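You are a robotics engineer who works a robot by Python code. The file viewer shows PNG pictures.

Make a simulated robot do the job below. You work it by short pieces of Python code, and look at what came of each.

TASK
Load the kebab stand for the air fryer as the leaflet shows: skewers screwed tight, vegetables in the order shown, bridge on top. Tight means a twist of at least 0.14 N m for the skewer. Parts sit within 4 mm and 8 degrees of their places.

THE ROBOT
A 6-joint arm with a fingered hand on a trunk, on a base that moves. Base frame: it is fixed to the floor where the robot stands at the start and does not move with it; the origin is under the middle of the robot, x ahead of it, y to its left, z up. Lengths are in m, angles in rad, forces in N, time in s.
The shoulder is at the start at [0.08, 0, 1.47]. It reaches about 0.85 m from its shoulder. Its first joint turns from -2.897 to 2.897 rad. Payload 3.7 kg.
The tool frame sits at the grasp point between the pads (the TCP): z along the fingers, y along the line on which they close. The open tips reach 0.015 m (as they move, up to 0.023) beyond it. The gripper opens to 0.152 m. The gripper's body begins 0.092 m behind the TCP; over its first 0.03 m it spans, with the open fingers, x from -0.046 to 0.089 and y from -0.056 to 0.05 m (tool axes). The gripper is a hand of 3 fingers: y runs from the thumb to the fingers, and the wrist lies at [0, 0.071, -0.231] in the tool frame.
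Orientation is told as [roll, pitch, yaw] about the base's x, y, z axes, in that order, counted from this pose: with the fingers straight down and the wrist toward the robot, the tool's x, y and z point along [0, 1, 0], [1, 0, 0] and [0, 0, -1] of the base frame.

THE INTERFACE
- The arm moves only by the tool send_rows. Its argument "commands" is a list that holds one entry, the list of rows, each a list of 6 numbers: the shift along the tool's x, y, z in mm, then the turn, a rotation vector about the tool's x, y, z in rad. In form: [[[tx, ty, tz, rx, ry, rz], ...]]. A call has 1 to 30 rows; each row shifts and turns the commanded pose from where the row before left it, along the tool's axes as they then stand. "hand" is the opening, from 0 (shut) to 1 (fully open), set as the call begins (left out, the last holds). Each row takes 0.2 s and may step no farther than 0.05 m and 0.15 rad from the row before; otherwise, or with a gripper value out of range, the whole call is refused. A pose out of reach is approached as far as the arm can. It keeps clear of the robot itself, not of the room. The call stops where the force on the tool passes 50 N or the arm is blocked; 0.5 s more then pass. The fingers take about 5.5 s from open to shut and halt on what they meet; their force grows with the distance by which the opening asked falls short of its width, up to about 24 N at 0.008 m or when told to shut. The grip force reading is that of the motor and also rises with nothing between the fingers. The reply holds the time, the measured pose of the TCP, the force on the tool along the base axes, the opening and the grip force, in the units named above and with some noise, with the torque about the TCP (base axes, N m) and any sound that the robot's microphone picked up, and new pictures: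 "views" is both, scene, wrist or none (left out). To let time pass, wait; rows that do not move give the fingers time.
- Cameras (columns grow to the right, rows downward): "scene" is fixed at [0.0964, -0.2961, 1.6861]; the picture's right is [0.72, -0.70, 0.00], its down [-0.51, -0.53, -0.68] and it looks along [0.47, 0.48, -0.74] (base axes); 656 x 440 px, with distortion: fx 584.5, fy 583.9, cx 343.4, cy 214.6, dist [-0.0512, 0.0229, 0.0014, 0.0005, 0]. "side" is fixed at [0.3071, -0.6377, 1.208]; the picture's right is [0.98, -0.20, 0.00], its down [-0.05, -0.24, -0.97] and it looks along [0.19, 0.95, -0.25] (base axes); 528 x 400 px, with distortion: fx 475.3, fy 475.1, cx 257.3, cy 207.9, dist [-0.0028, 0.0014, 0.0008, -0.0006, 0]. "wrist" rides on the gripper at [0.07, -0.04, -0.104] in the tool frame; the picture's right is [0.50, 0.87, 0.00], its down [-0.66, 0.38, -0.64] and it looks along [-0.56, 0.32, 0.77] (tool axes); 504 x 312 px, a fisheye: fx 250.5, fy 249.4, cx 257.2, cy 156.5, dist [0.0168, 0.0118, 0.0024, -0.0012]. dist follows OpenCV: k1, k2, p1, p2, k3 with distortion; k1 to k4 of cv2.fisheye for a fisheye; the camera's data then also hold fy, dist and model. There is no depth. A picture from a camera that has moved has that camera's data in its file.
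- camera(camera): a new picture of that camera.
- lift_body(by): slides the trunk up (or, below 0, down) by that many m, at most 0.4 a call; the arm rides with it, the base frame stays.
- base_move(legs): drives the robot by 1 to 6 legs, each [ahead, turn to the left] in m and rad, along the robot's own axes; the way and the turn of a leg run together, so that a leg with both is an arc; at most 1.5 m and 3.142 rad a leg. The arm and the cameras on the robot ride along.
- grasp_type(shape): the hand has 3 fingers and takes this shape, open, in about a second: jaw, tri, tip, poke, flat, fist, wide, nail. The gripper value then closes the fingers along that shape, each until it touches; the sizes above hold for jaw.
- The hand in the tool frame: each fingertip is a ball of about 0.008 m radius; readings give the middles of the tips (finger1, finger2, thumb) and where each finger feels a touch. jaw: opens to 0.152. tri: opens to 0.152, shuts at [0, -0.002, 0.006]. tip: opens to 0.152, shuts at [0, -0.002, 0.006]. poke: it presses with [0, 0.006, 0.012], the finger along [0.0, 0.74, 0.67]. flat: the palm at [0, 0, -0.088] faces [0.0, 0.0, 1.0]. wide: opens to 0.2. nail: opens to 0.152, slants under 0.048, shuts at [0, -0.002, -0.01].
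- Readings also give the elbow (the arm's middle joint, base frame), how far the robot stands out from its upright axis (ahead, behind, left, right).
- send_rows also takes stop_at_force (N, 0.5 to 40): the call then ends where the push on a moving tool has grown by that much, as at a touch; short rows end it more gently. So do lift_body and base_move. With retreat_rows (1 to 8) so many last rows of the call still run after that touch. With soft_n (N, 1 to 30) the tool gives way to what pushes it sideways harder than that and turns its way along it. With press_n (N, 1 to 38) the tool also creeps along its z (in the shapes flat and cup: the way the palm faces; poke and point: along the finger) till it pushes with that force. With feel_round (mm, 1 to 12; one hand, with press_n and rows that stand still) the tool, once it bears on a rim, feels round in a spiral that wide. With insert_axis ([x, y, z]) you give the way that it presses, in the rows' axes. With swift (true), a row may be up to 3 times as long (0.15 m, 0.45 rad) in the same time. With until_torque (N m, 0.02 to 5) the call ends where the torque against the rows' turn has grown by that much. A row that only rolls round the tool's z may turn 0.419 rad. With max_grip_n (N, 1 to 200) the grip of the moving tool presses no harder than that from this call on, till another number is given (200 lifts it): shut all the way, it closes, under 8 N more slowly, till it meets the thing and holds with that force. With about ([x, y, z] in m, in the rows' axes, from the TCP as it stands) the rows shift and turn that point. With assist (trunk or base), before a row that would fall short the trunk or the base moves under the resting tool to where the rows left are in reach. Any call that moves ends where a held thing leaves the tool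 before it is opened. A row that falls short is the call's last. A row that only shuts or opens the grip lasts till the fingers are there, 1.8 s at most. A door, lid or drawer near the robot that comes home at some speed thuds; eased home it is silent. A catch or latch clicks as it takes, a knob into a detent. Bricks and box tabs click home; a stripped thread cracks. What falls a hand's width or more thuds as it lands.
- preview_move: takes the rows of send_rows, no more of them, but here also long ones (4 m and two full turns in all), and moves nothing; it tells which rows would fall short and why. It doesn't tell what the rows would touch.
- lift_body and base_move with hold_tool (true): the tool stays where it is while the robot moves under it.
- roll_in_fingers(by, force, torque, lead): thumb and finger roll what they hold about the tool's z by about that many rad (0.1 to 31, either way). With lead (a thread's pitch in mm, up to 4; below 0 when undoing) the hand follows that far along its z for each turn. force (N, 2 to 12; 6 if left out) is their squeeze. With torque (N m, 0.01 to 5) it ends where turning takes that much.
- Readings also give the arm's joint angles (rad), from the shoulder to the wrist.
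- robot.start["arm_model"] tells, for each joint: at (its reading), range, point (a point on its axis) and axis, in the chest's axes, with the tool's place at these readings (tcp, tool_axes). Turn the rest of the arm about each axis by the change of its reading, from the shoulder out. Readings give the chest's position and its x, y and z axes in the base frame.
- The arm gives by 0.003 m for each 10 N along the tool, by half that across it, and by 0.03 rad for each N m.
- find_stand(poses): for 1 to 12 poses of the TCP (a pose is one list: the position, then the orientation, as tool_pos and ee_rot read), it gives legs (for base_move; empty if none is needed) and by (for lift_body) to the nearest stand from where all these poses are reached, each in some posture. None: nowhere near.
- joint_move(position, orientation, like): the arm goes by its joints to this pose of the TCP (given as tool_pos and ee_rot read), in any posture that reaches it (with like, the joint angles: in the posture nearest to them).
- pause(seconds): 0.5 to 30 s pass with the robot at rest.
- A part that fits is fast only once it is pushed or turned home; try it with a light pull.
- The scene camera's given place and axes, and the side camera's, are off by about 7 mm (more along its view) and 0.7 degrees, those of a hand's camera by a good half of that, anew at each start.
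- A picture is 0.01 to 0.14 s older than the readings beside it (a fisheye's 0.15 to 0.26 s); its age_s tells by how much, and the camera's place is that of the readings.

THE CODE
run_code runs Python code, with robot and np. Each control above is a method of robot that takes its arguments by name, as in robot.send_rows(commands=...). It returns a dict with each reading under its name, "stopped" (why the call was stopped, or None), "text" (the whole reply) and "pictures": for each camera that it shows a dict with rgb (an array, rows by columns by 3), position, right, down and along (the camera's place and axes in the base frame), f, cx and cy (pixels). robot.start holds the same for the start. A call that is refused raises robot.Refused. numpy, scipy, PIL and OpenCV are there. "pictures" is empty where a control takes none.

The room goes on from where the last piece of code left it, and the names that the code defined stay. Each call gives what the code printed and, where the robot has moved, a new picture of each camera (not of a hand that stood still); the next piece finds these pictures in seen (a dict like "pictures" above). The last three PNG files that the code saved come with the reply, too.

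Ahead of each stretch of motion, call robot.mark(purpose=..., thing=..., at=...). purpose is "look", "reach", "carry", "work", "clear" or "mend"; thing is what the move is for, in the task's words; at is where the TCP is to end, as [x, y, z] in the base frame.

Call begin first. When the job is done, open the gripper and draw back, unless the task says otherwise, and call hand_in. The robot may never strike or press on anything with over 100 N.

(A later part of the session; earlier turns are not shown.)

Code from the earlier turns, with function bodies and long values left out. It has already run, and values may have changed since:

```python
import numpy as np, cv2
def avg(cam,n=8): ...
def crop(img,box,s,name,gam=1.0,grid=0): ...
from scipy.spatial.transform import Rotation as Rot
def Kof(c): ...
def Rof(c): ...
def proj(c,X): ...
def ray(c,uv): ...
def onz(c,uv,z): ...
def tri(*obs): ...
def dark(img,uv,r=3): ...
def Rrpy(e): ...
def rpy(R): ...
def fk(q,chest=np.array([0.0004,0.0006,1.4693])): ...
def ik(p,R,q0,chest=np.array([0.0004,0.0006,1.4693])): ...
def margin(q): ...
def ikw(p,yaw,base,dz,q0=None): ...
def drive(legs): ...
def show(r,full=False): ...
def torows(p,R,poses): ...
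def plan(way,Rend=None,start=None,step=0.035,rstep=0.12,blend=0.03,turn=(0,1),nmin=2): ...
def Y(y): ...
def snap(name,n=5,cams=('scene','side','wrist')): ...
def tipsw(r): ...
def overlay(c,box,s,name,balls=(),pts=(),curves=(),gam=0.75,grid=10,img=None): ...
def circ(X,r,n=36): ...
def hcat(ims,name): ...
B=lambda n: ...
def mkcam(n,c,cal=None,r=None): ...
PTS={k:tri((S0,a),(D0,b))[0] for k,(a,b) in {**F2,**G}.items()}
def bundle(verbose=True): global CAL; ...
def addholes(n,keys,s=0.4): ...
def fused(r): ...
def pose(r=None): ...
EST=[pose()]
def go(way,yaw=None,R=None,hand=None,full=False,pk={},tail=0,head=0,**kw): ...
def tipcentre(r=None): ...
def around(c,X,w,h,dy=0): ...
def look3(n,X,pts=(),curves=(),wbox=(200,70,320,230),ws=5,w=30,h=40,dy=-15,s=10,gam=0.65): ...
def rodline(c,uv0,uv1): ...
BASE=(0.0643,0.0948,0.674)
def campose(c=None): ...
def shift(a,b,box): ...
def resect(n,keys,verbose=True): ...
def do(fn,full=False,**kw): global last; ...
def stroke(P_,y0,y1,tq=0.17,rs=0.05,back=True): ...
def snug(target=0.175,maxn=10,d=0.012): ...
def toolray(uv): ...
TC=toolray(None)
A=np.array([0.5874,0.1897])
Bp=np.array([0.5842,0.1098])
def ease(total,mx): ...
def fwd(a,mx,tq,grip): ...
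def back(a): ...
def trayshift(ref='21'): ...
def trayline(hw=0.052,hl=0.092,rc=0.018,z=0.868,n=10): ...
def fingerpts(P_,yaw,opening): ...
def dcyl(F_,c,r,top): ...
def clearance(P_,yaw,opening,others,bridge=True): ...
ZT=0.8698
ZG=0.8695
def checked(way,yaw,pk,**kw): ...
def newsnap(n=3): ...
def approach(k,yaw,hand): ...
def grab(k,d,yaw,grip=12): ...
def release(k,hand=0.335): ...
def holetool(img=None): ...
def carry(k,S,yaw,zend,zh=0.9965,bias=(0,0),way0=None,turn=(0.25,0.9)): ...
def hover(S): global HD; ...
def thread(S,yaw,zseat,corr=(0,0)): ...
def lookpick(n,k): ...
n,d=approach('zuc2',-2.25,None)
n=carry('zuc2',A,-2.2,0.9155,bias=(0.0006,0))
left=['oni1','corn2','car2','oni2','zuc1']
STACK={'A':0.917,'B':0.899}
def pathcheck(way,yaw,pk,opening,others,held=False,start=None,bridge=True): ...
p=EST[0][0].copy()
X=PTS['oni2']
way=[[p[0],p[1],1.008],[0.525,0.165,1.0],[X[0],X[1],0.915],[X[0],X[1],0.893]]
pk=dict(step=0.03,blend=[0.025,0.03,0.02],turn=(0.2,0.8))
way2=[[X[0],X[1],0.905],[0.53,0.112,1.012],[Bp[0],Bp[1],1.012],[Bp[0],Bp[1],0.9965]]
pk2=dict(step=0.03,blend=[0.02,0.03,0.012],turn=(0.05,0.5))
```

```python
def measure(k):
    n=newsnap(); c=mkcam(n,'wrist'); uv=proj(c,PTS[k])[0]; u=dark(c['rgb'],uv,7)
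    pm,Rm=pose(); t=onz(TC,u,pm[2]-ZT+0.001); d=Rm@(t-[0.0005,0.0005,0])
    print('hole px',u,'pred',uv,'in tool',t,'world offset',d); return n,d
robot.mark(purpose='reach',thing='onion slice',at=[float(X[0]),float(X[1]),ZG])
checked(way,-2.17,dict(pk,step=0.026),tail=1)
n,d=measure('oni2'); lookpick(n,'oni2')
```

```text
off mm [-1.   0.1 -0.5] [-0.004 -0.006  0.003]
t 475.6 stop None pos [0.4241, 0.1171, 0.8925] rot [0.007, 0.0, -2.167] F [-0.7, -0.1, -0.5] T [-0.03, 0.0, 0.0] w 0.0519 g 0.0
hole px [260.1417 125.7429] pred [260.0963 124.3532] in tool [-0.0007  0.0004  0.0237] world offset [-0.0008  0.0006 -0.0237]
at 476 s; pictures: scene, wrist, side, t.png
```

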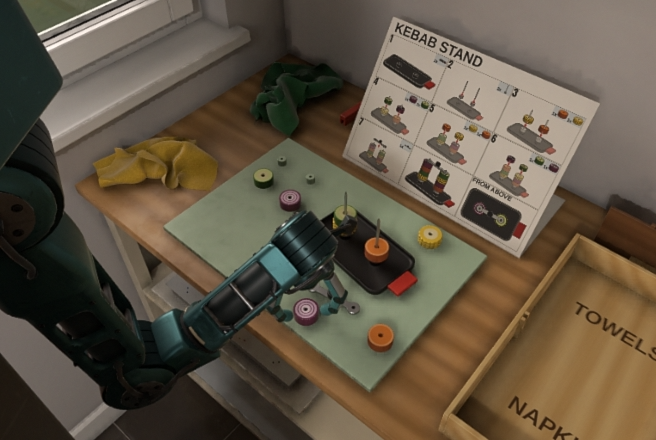

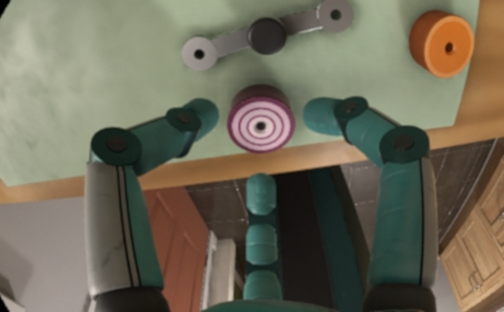

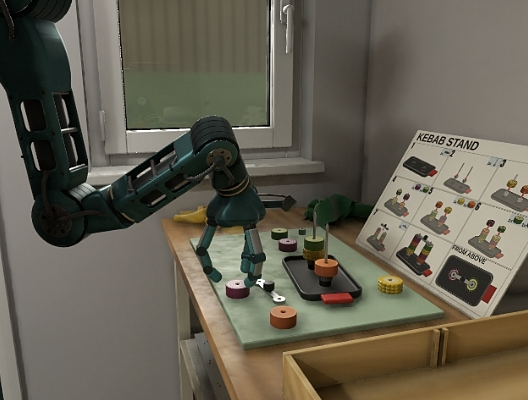

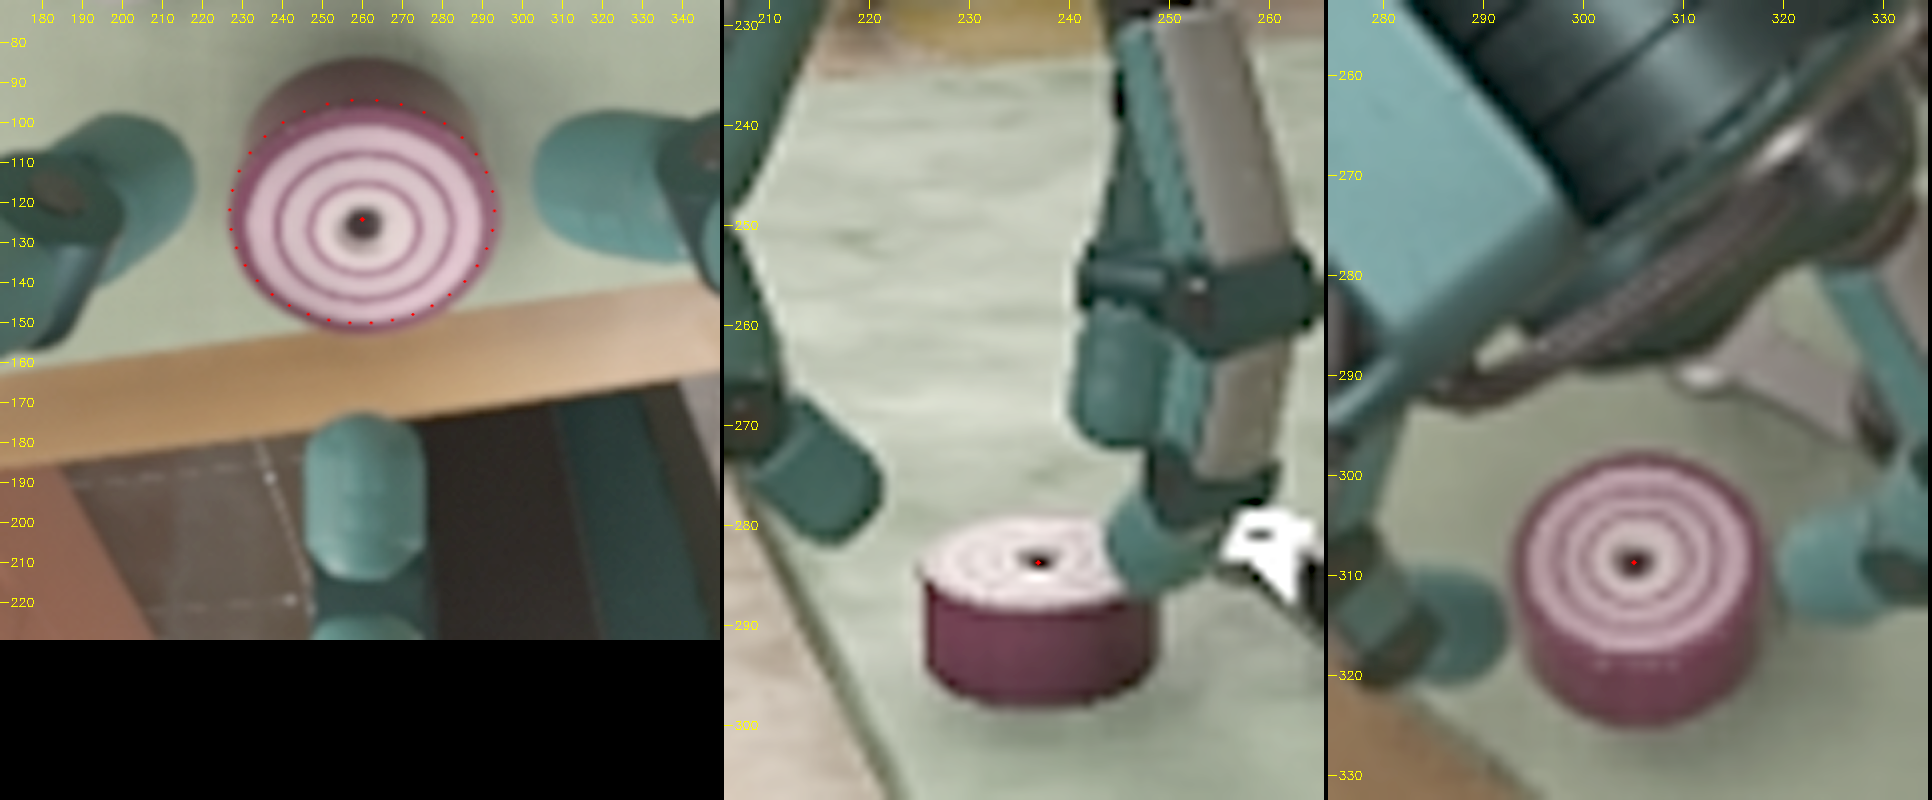

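```python
NB=n
def holetool(img=None):
    if img is None: img=avg('wrist',2)['rgb']
    u=dark(img,(261.5,148),9); return onz(TC,u+[0.2,0.5],-0.0008),u
def hover(S):
    global HD
    n=newsnap(4); pm,Rm=pose(); cw,cs,cc=[mkcam(n,c) for c in('wrist','side','scene')]
    t,u=holetool(cw['rgb']); X=pm+Rm@t
    uc=dark(cc['rgb'],proj(cc,X+[0,0,0.002])[0],3); X2=onz(cc,uc+[0.3,-0.3],X[2]+0.0018)
    print('hole px',u,'by readings',X,'by scene camera',X2,'skewer',S)
    ok=np.linalg.norm((X2-X)[:2])<0.0025
    HD=S-((0.6*X+0.4*X2)[:2] if ok else X[:2]); print('correction mm',HD*1000,'both' if ok else 'readings only')
    look3(n,[S[0],S[1],0.975],pts=[[S[0],S[1],z] for z in(0.972,pm[2]+0.0026)],wbox=(200,50,320,200),ws=5,dy=0,h=28,w=22,s=13)
    return n
ZUP=1.012
grab('oni2',d,-2.17)
p=EST[0][0].copy()
n=carry('oni2',Bp,-2.3,0.9155,way0=[[p[0],p[1],0.905],[0.53,0.112,1.012]],turn=(0.05,0.5))
```

```text
off mm [ 0.7  0.2 -1.1] [-0.003 -0.006  0.004]
t 477.3 stop None pos [0.4249, 0.1172, 0.8681] rot [0.006, 0.001, -2.165] F [-0.4, -0.2, 0.1] T [-0.02, 0.05, 0.02] w 0.0519 g 0.0
   off mm [ 0.4  0.1 -0.6] [-0.003 -0.004  0.002]
t 479.1 stop None pos [0.4249, 0.1172, 0.8682] rot [0.009, -0.001, -2.167] F [0.0, -0.1, 0.1] T [-0.01, -0.02, -0.02] w 0.0378 g 12.3
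(array([0.0008, 0.0016]), np.float64(0.025990677153643168), np.float64(0.005566666666666667)) [[0.0187, 0.01, 0.0048], [-0.0179, 0.0099, 0.0051], [0.0001, -0.0207, 0.0063]]
held at [263.3104 150.4982] [-0.0002  0.0018 -0.0008]
   off mm [ 0.4 -0.7 -0.7] [ 0.002  0.006 -0.004]
t 481.8 stop None pos [0.5858, 0.1103, 0.996] rot [-0.005, -0.004, -2.304] F [-0.3, -0.3, -0.7] T [0.02, 0.02, 0.0] w 0.0378 g 12.4
hole px [263.4349 150.5722] by readings [0.5846 0.1091 0.9966] by scene camera [0.5871 0.1101 0.9984] skewer [0.5842 0.1098]
correction mm [-0.3663  0.7325] readings only
at 482 s; pictures: scene, wrist, side, t.png
```

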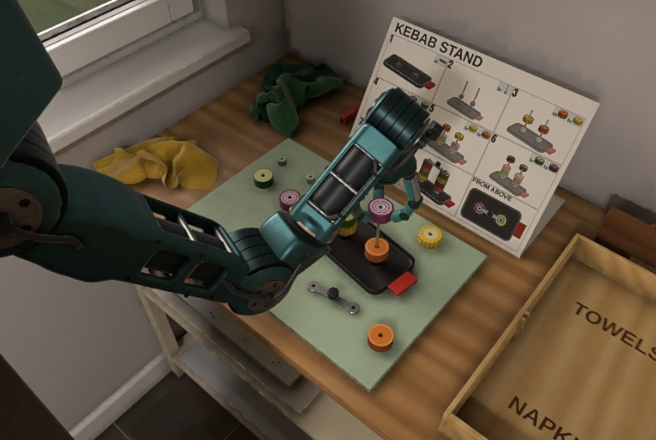

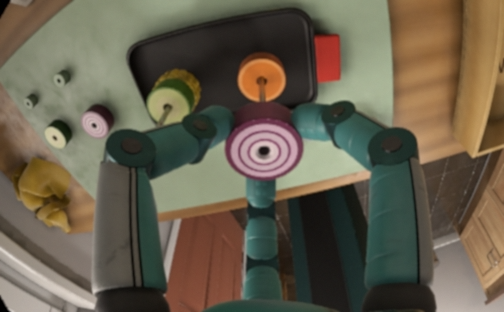

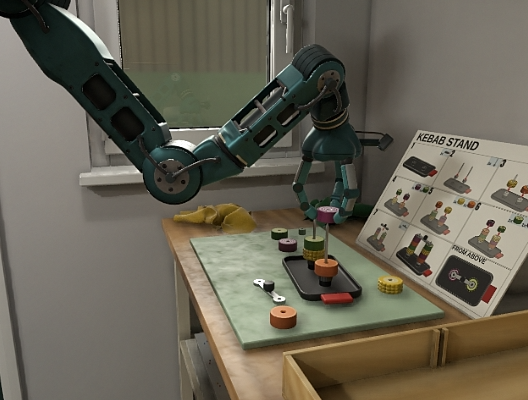

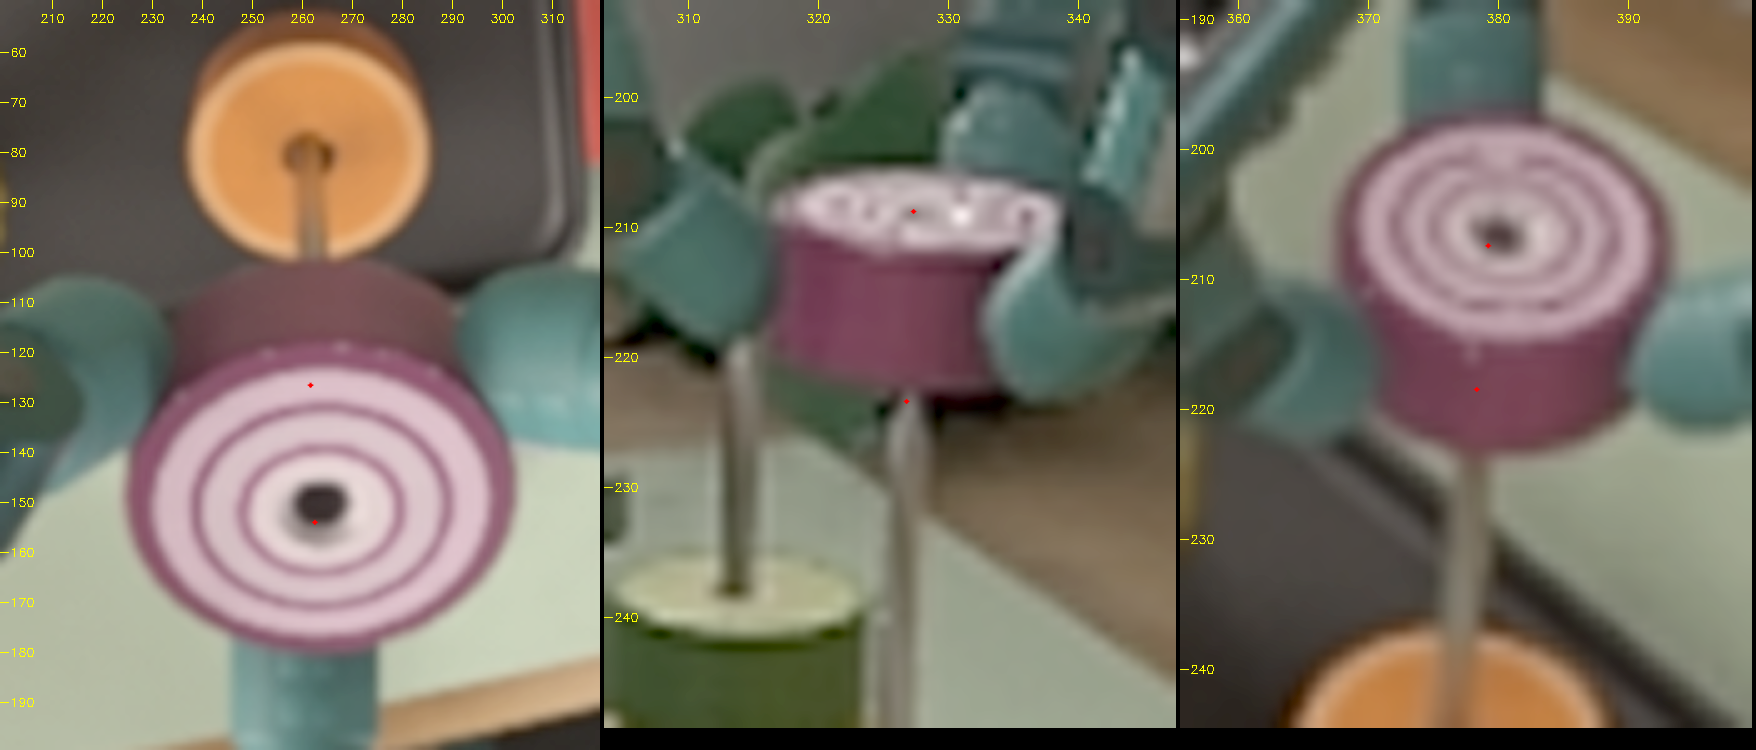

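```python
thread(Bp,-2.3,0.9155,(-0.0013,0.0004))
release('oni2',0.345); left.remove('oni2'); STACK['B']=0.917
n,d=approach('corn2',-2.4,None); lookpick(n,'corn2')
```

```text
off mm [ 0.9 -0.2  0.1] [-0.002  0.001  0.004]
t 486.8 stop stopped in row 22: the force on the tool changed by as much as was asked; the commanded pose now lies on the row's line, as far along as the tool got pos [0.5852, 0.1113, 0.9166] rot [0.001, -0.002, -2.295] F [-1.3, 1.1, 0.9] T [0.02, -0.01, 0.0] w 0.0376 g 12.3
end z 0.9163169268197313 expected 0.9155 tray [-0.15 -0.04]
   off mm [ 1.   0.4 -1.5] [-0.001  0.001  0.004]
t 488.0 stop None pos [0.5856, 0.1116, 0.9148] rot [0.001, -0.002, -2.295] F [-0.2, 0.1, -0.2] T [0.01, 0.02, 0.02] w 0.0533 g 0.1
   off mm [-1.9 -1.5 -0.3] [ 0.001 -0.002 -0.   ]
t 490.8 stop None pos [0.6927, 0.076, 0.8925] rot [0.001, 0.003, -2.402] F [-0.7, 0.5, 0.0] T [0.03, -0.01, -0.02] w 0.0534 g 0.0
hole px [260.5533 124.7589] pred [256.4863 123.8449] in tool [-0.0001  0.0004  0.0239] world offset [-0.0002  0.0005 -0.0239]
at 491 s; pictures: scene, wrist, side, t.png
```

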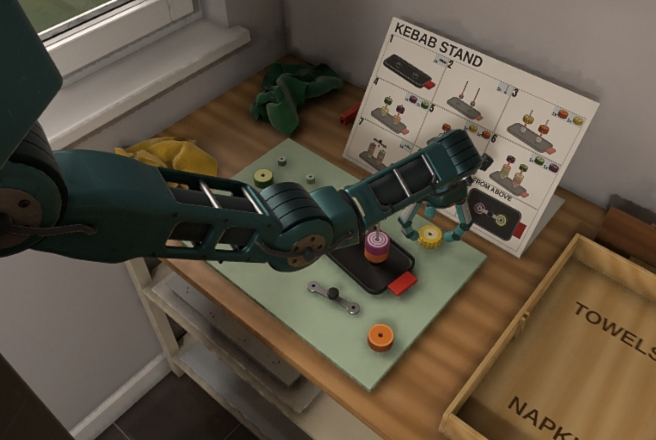

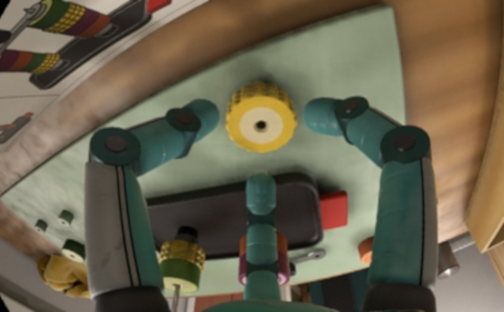

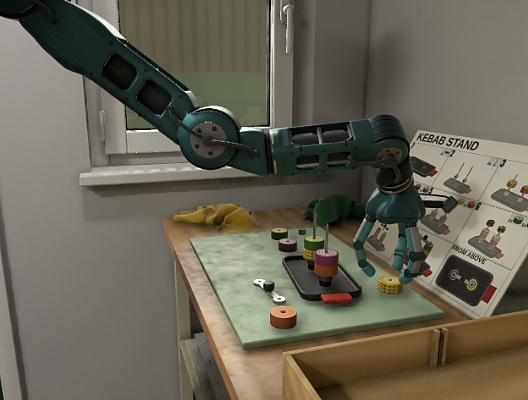

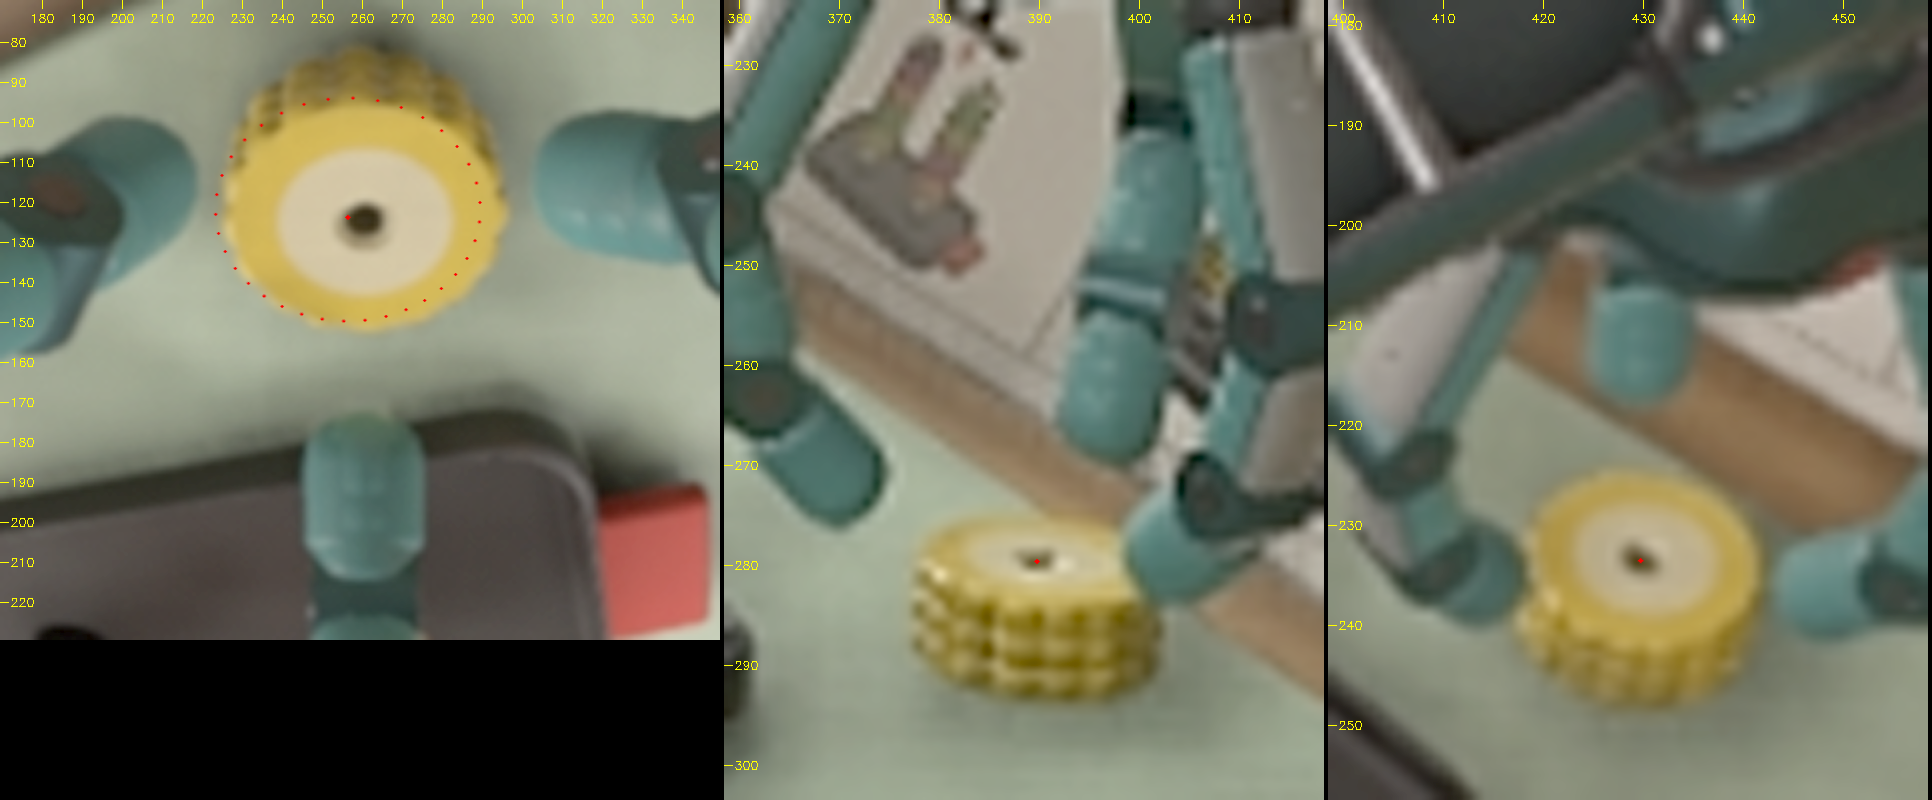

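```python
def grab(k,d,yaw,grip=12):
    X=0.7*(EST[0][0]+d)+0.3*(PTS[k]+[0.0002,-0.0003,0])
    r=go([[X[0],X[1],0.884],[X[0],X[1],ZG]],yaw=yaw,pk=dict(step=0.005,blend=0.004),stop_at_force=5)
    assert r['stopped'] is None,r['text']
    r=do('send_rows',commands=[[[0.]*6]*4],hand=0.0,max_grip_n=grip); print(tipcentre(),r.get('touch'))
    assert 0.033<r['grip_width']<0.046 and abs(r['tool_pos'][2]-ZG)<0.003,r['text']
grab('corn2',d,-2.4)
n=carry('corn2',Bp,-2.3,0.934,bias=(0.0,0))
```

```text
off mm [ 0.5 -0.5 -0.5] [ 0.001 -0.001 -0.   ]
t 492.4 stop None pos [0.6957, 0.0778, 0.8695] rot [0.001, 0.003, -2.402] F [0.6, -0.9, 0.1] T [-0.02, -0.02, -0.02] w 0.0534 g 0.0
   off mm [ 0.6  0.1 -0.4] [ 0.001 -0.002 -0.   ]
t 494.2 stop None pos [0.6958, 0.0778, 0.869] rot [0.001, 0.003, -2.402] F [-0.3, -0.5, 0.9] T [0.0, 0.01, -0.01] w 0.0411 g 11.5
(array([0.0022, 0.0009]), np.float64(0.02700626342730644), np.float64(0.005533333333333332)) [[0.0202, 0.0119, 0.0047], [-0.016, 0.0113, 0.0046], [0.0, -0.0196, 0.0049]]
held at [263.3199 148.7229] [ 0.0009  0.0012 -0.0008]
   off mm [-0.5 -0.4 -0. ] [ 0.002 -0.    -0.003]
t 497.0 stop None pos [0.5842, 0.1114, 0.9966] rot [-0.001, 0.002, -2.302] F [-1.0, -0.5, -0.1] T [0.02, -0.02, 0.0] w 0.0411 g 11.6
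hole px [263.1804 148.7317] by readings [0.5837 0.1095 0.9973] by scene camera [0.5861 0.11   0.9991] skewer [0.5842 0.1098]
correction mm [0.5233 0.2805] readings only
at 497 s; pictures: scene, wrist, side, t.png
```

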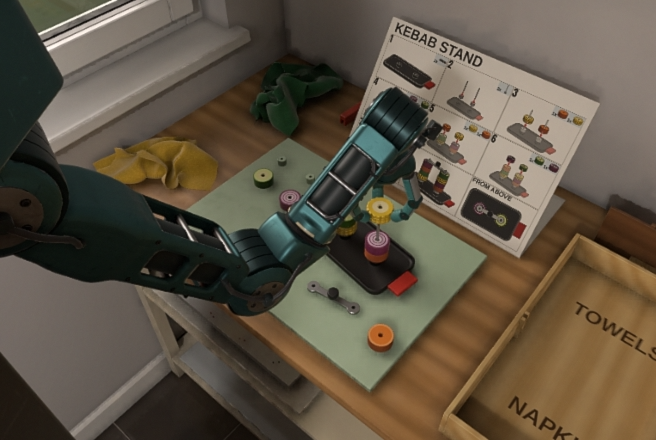

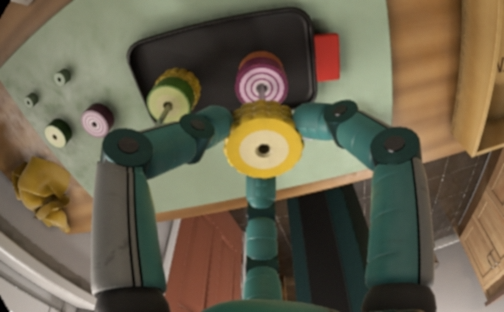

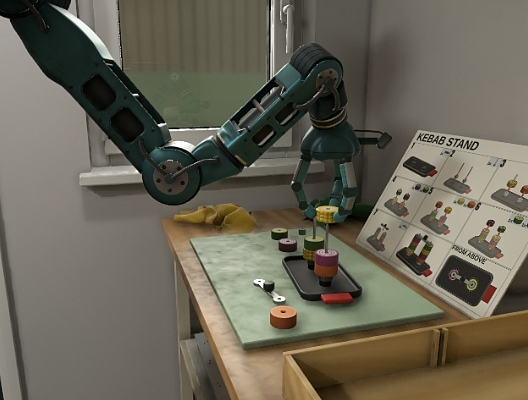

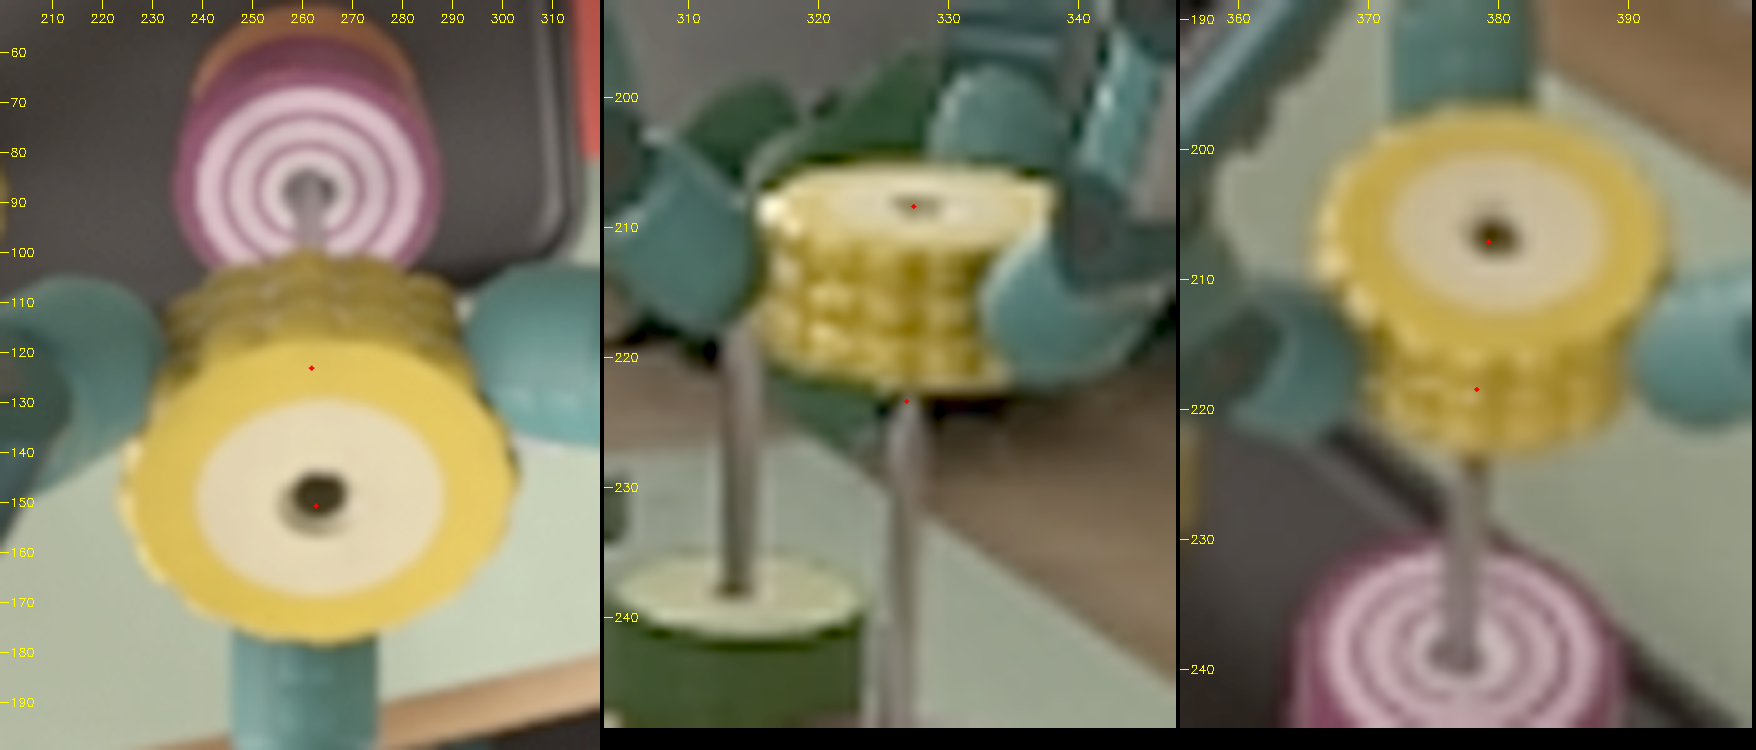

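```python
thread(Bp,-2.3,0.9342,(-0.0002,0.0002))
release('corn2',0.345); left.remove('corn2'); STACK['B']=0.935
p=EST[0][0].copy(); X=PTS['car2']+[-0.0005,0,0]
way=[[p[0],p[1],1.008],[0.54,0.063,1.0],[X[0],X[1],0.925],[X[0],X[1],0.893]]; pk=dict(step=0.026,blend=[0.025,0.03,0.02],turn=(0.2,0.7))
pathcheck(way,-2.5,pk,0.053,left)
way2=[[X[0],X[1],0.91],[0.53,0.11,1.012],[A[0],A[1],1.012],[A[0],A[1],0.9965]]; pk2=dict(step=0.03,blend=[0.035,0.035,0.015],turn=(0.5,0.95))
pathcheck(way2,-2.25,pk2,0.04,[],True,start=(np.array([X[0],X[1],ZG]),Y(-2.5)))
robot.mark(purpose='reach',thing='carrot slice',at=[float(X[0]),float(X[1]),ZG])
checked(way,-2.5,pk,tail=1)
n,d=measure('car2'); lookpick(n,'car2')
```

```text
off mm [ 0.8 -0.5 -0. ] [ 0.002 -0.001 -0.003]
t 501.3 stop stopped in row 19: the force on the tool changed by as much as was asked; the commanded pose now lies on the row's line, as far along as the tool got pos [0.5847, 0.1105, 0.9357] rot [-0.001, 0.002, -2.302] F [1.0, -0.3, 1.5] T [0.02, -0.01, 0.03] w 0.0395 g 12.1
end z 0.9357027722748252 expected 0.9342 tray [-0.14 -0.04]
   off mm [ 0.5  0.8 -1. ] [ 0.001  0.002 -0.001]
t 502.4 stop None pos [0.5843, 0.1121, 0.9351] rot [-0.003, 0.0, -2.302] F [0.9, 0.4, -0.6] T [-0.02, 0.01, 0.04] w 0.0537 g 0.1
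13 rows; q6 -1.935 {'car2': 13, 'stA': 29, 'rodB': 14, 'stB': 4}
13 rows; q6 -1.95 {'rodA': 22, 'heldA': 17, 'rodB': 28, 'heldB': 22}
   off mm [-1.4 -0.4 -0.9] [ 0.002  0.003 -0.001]
t 505.6 stop None pos [0.4747, -0.0021, 0.8924] rot [-0.003, -0.001, -2.502] F [-0.4, 0.0, 1.3] T [-0.01, -0.02, -0.01] w 0.0541 g 0.1
hole px [258.3083 123.309 ] pred [258.2438 123.4128] in tool [ 0.0005 -0.0015  0.0233] world offset [ 0.0015  0.0013 -0.0233]
at 506 s; pictures: scene, wrist, side, t.png
```

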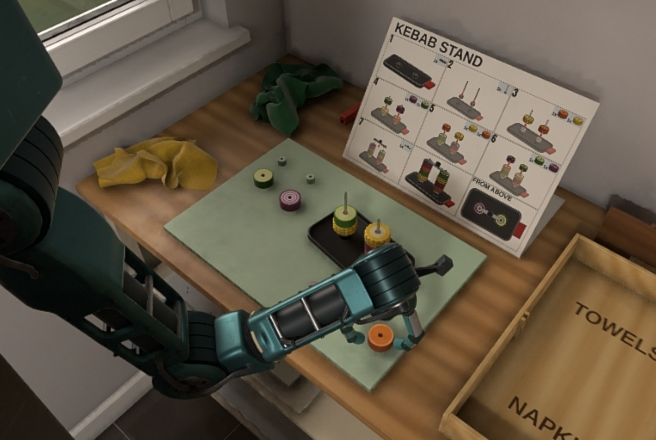

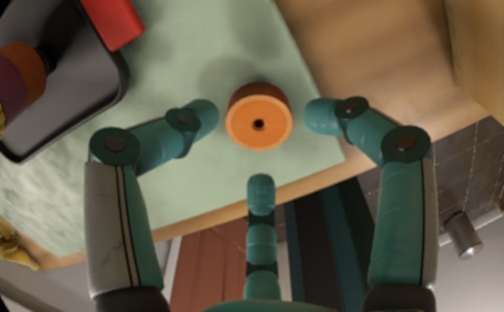

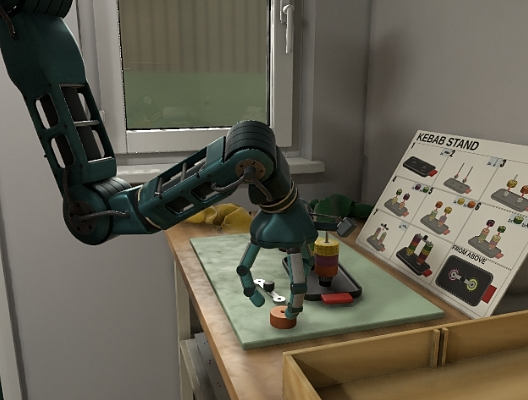

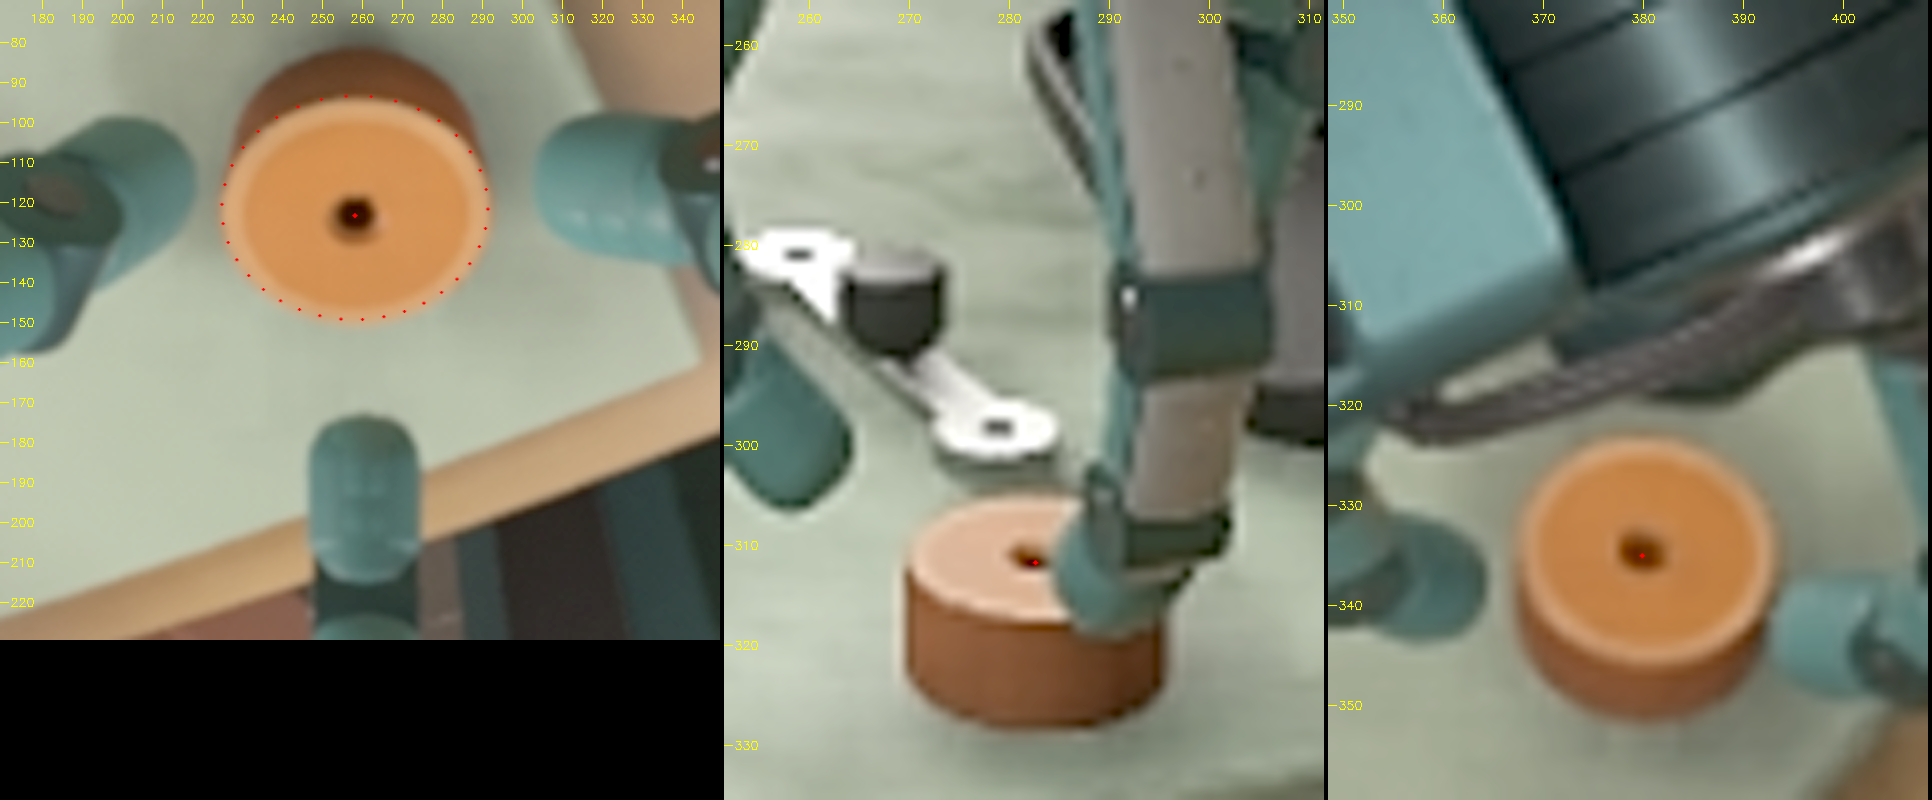

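```python
grab('car2',d*0.8,-2.5)
p=EST[0][0].copy()
n=carry('car2',A,-2.25,0.935,way0=[[p[0],p[1],0.91],[0.53,0.11,1.012]],turn=(0.5,0.95),bias=(-0.0005,0))
```

```text
off mm [0.6 0.1 0.2] [0.    0.002 0.001]
t 507.3 stop None pos [0.4775, -0.0013, 0.8698] rot [-0.002, -0.001, -2.499] F [0.1, -0.1, -0.3] T [0.03, 0.04, -0.01] w 0.0541 g 0.0
   off mm [ 0.5 -0.  -0. ] [-0.     0.001 -0.   ]
t 509.2 stop None pos [0.4776, -0.0014, 0.8696] rot [-0.001, -0.001, -2.5] F [0.1, -1.0, 0.9] T [0.0, 0.03, 0.03] w 0.0377 g 12.3
(array([0.0004, 0.0007]), np.float64(0.02572904950124545), np.float64(0.005333333333333333)) [[0.0188, 0.0112, 0.0047], [-0.0172, 0.0101, 0.0058], [0.0001, -0.019, 0.0053]]
held at [263.0158 149.1479] [ 0.0005  0.0012 -0.0008]
   off mm [ 1.2  0.4 -2. ] [ 0.001 -0.    -0.003]
t 512.3 stop None pos [0.5882, 0.1916, 0.9947] rot [0.0, 0.0, -2.253] F [-1.0, -0.1, -0.2] T [-0.03, 0.01, 0.0] w 0.0377 g 12.0
hole px [262.5968 149.1103] by readings [0.5882 0.1903 0.9953] by scene camera [0.5895 0.191  0.9971] skewer [0.5874 0.1897]
correction mm [-1.2904 -0.8982] both
at 512 s; pictures: scene, wrist, side, t.png
```

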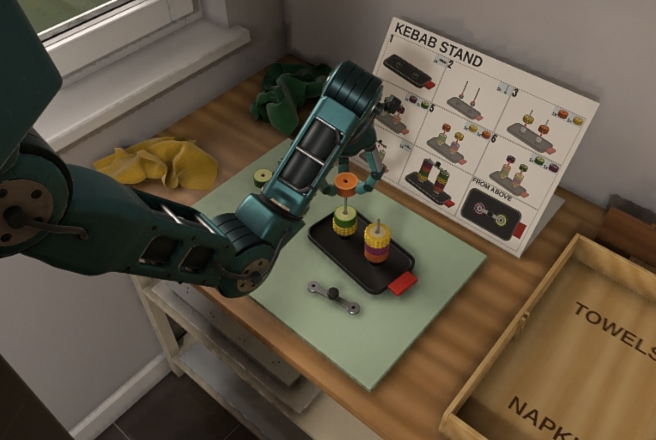

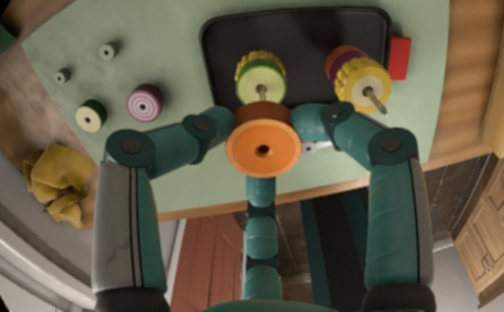

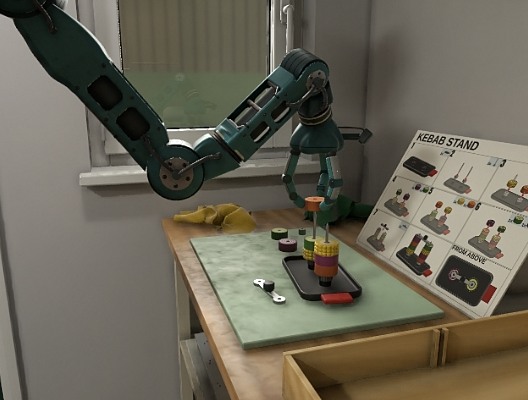

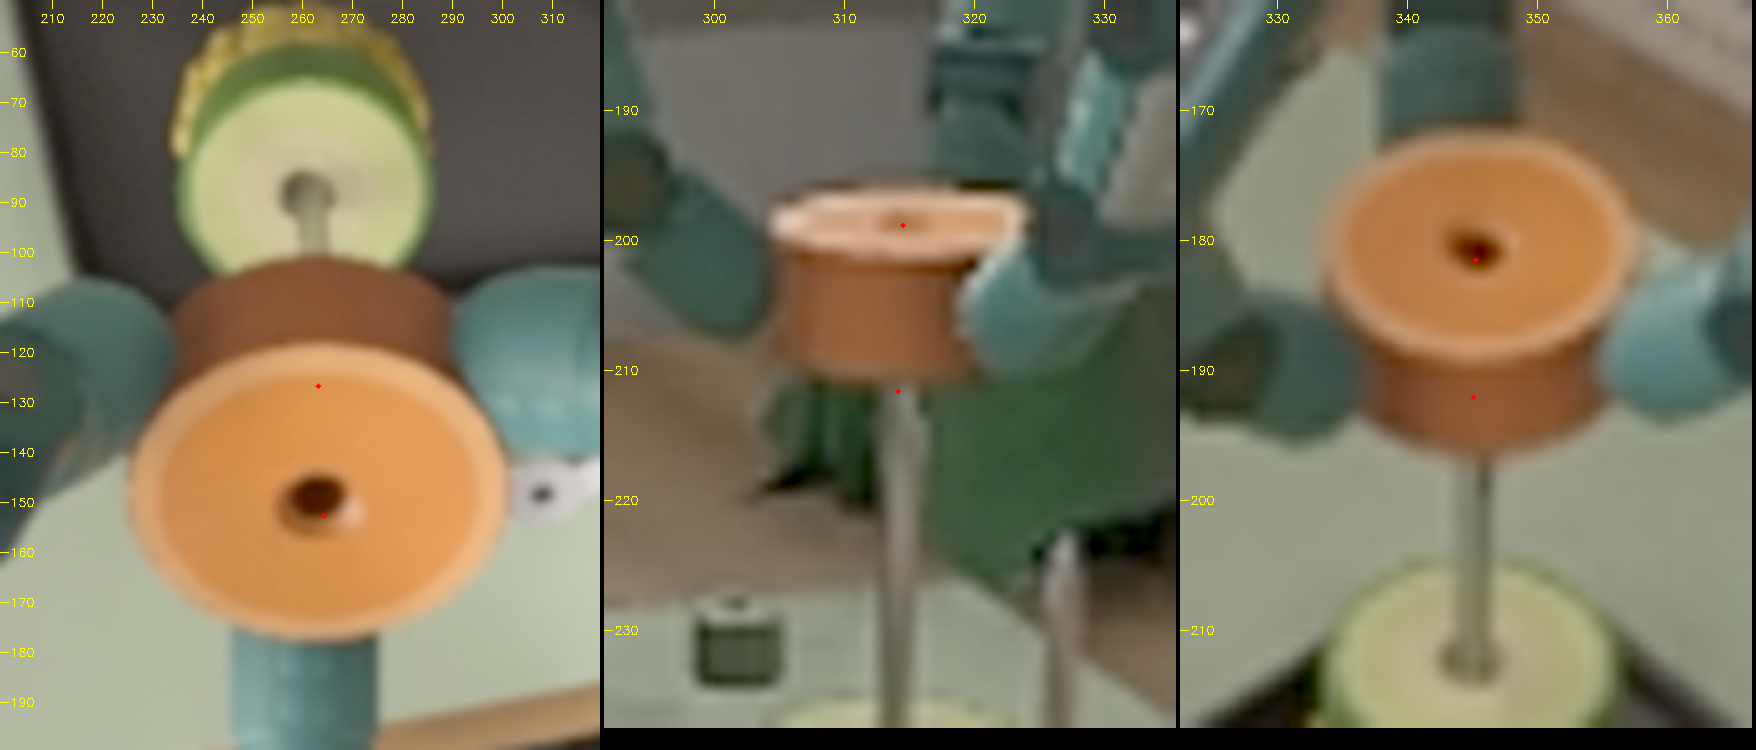

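```python
thread(A,-2.25,0.935,(-0.0004,-0.0007))
release('car2',0.345); left.remove('car2'); STACK['A']=0.936
n,d=approach('oni1',-2.25,None); lookpick(n,'oni1')
```

```text
off mm [ 0.4 -0.  -0.1] [ 0.001 -0.001 -0.004]
t 516.5 stop stopped in row 18: the force on the tool changed by as much as was asked; the commanded pose now lies on the row's line, as far along as the tool got pos [0.5875, 0.1905, 0.936] rot [0.0, 0.0, -2.254] F [0.3, 1.1, 0.6] T [0.02, -0.02, 0.01] w 0.0375 g 11.8
end z 0.9357264377145276 expected 0.935 tray [ 0.04 -0.23]
   off mm [ 0.1 -0.2 -0.9] [ 0.001  0.    -0.002]
t 517.7 stop None pos [0.5876, 0.1901, 0.9353] rot [0.0, 0.0, -2.254] F [0.0, -0.4, -0.3] T [0.0, 0.02, -0.01] w 0.0533 g 0.1
   off mm [-0.   0.6 -1. ] [-0.002 -0.001  0.004]
t 520.4 stop None pos [0.5716, 0.3237, 0.8918] rot [0.001, -0.002, -2.246] F [0.4, 0.1, 0.1] T [0.03, 0.0, -0.02] w 0.0538 g 0.0
hole px [260.4258 125.8465] pred [260.5161 126.082 ] in tool [-0.0004  0.0005  0.0232] world offset [-0.0006  0.0005 -0.0232]
at 520 s; pictures: scene, wrist, side, t.png
```

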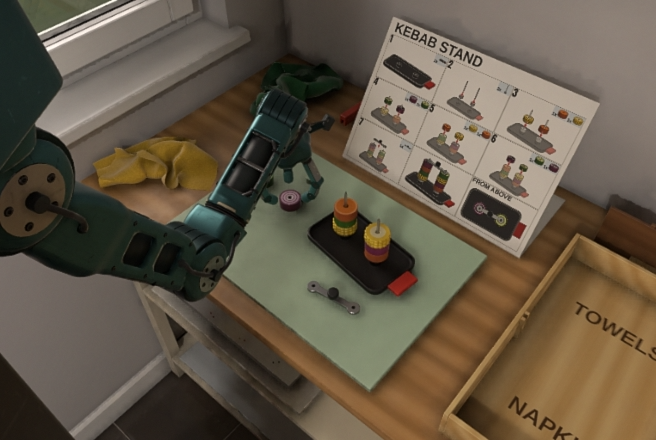

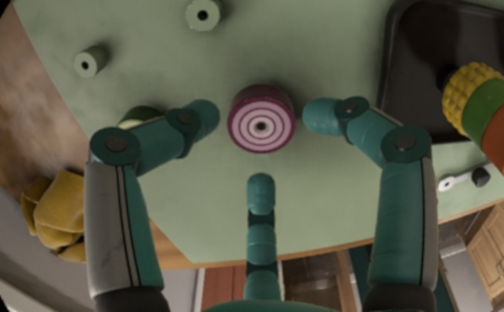

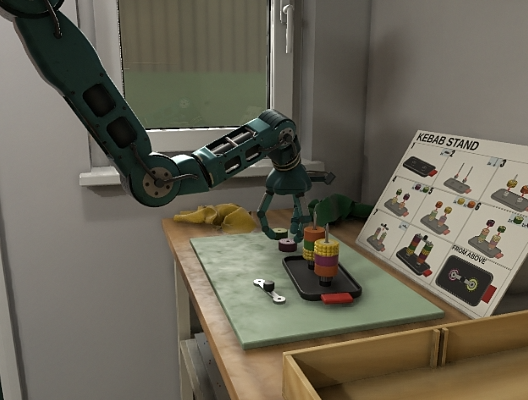

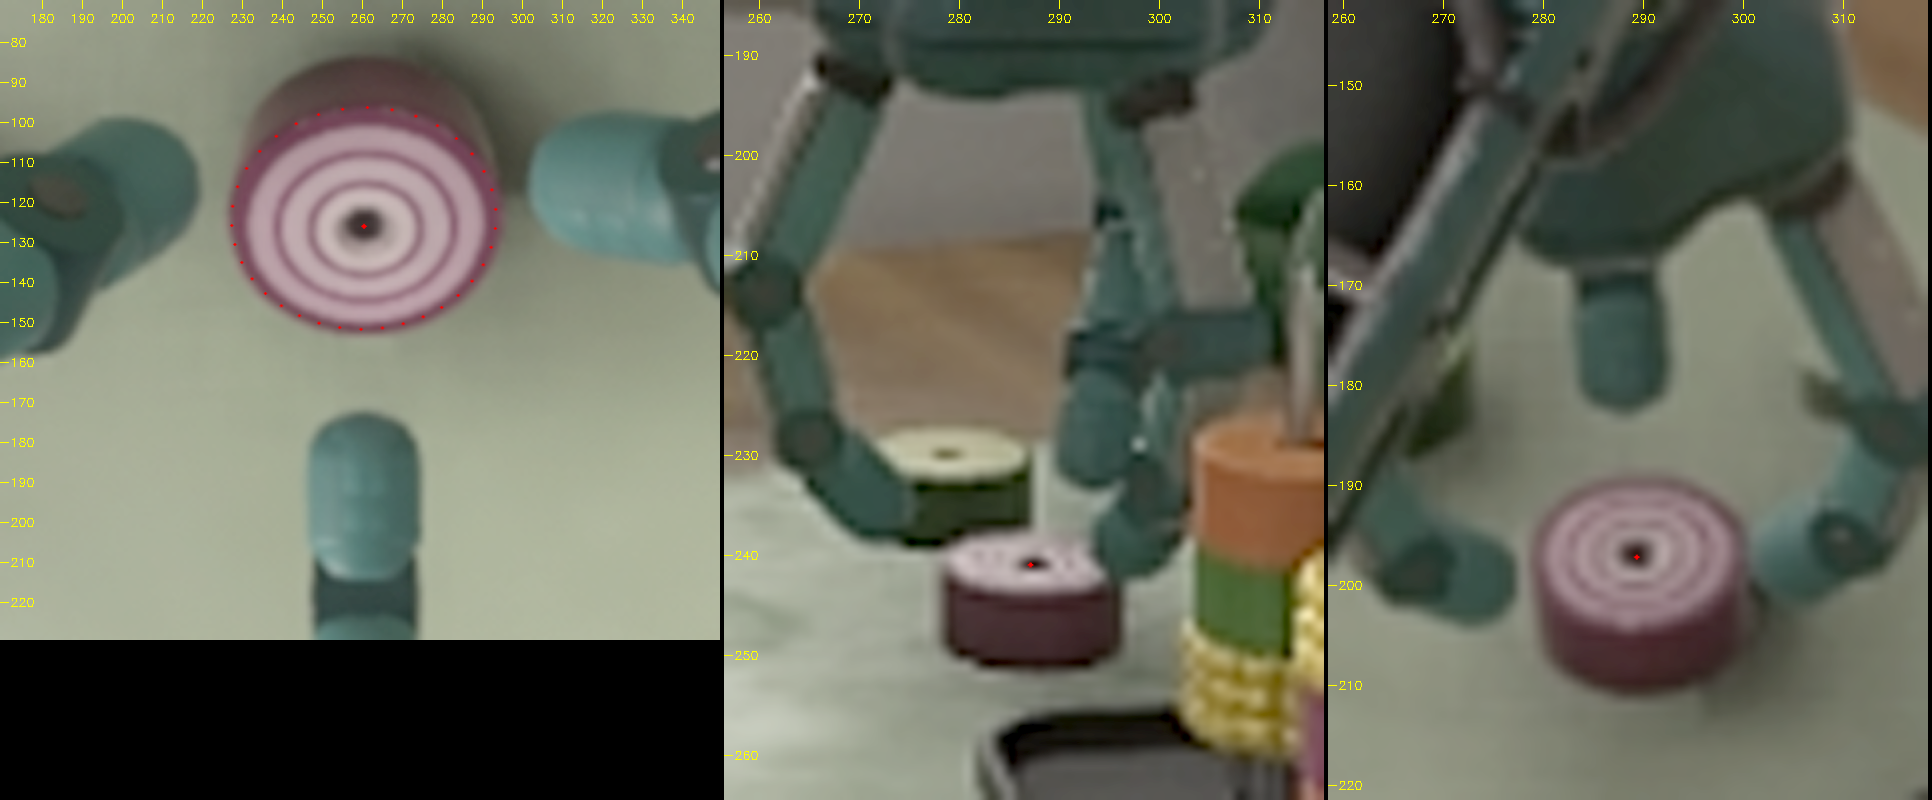

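```python
grab('oni1',d,-2.25)
n=carry('oni1',A,-2.25,0.9535,bias=(0.0,0))
```

```text
off mm [-0.7  0.6 -1. ] [-0.002  0.001  0.003]
t 522.2 stop None pos [0.5712, 0.3248, 0.8686] rot [0.001, -0.001, -2.248] F [0.2, 0.0, -0.3] T [-0.01, -0.03, 0.02] w 0.0538 g 0.1
   off mm [-0.3  0.5 -0.5] [-0.001 -0.001  0.002]
t 524.2 stop None pos [0.5712, 0.3249, 0.8685] rot [0.001, -0.001, -2.248] F [0.3, 0.1, 0.5] T [0.01, 0.01, 0.02] w 0.0394 g 11.8
(array([0.001 , 0.0005]), np.float64(0.026829278524219454), np.float64(0.004699999999999999)) [[0.0195, 0.0104, 0.0049], [-0.0182, 0.0091, 0.0048], [-0.0001, -0.0202, 0.0047]]
held at [262.5203 148.7053] [ 0.0007  0.0008 -0.0008]
   off mm [ 0.4 -1.1 -0.1] [-0.002  0.001  0.004]
t 527.1 stop None pos [0.5876, 0.1893, 0.9966] rot [0.001, -0.002, -2.245] F [-0.1, 0.6, -0.9] T [0.01, 0.03, -0.01] w 0.039 g 12.3
hole px [262.6277 148.8986] by readings [0.5877 0.1885 0.9972] by scene camera [0.5881 0.1881 0.999 ] skewer [0.5874 0.1897]
correction mm [-0.4568  1.3534] both
at 527 s; pictures: scene, wrist, side, t.png
```

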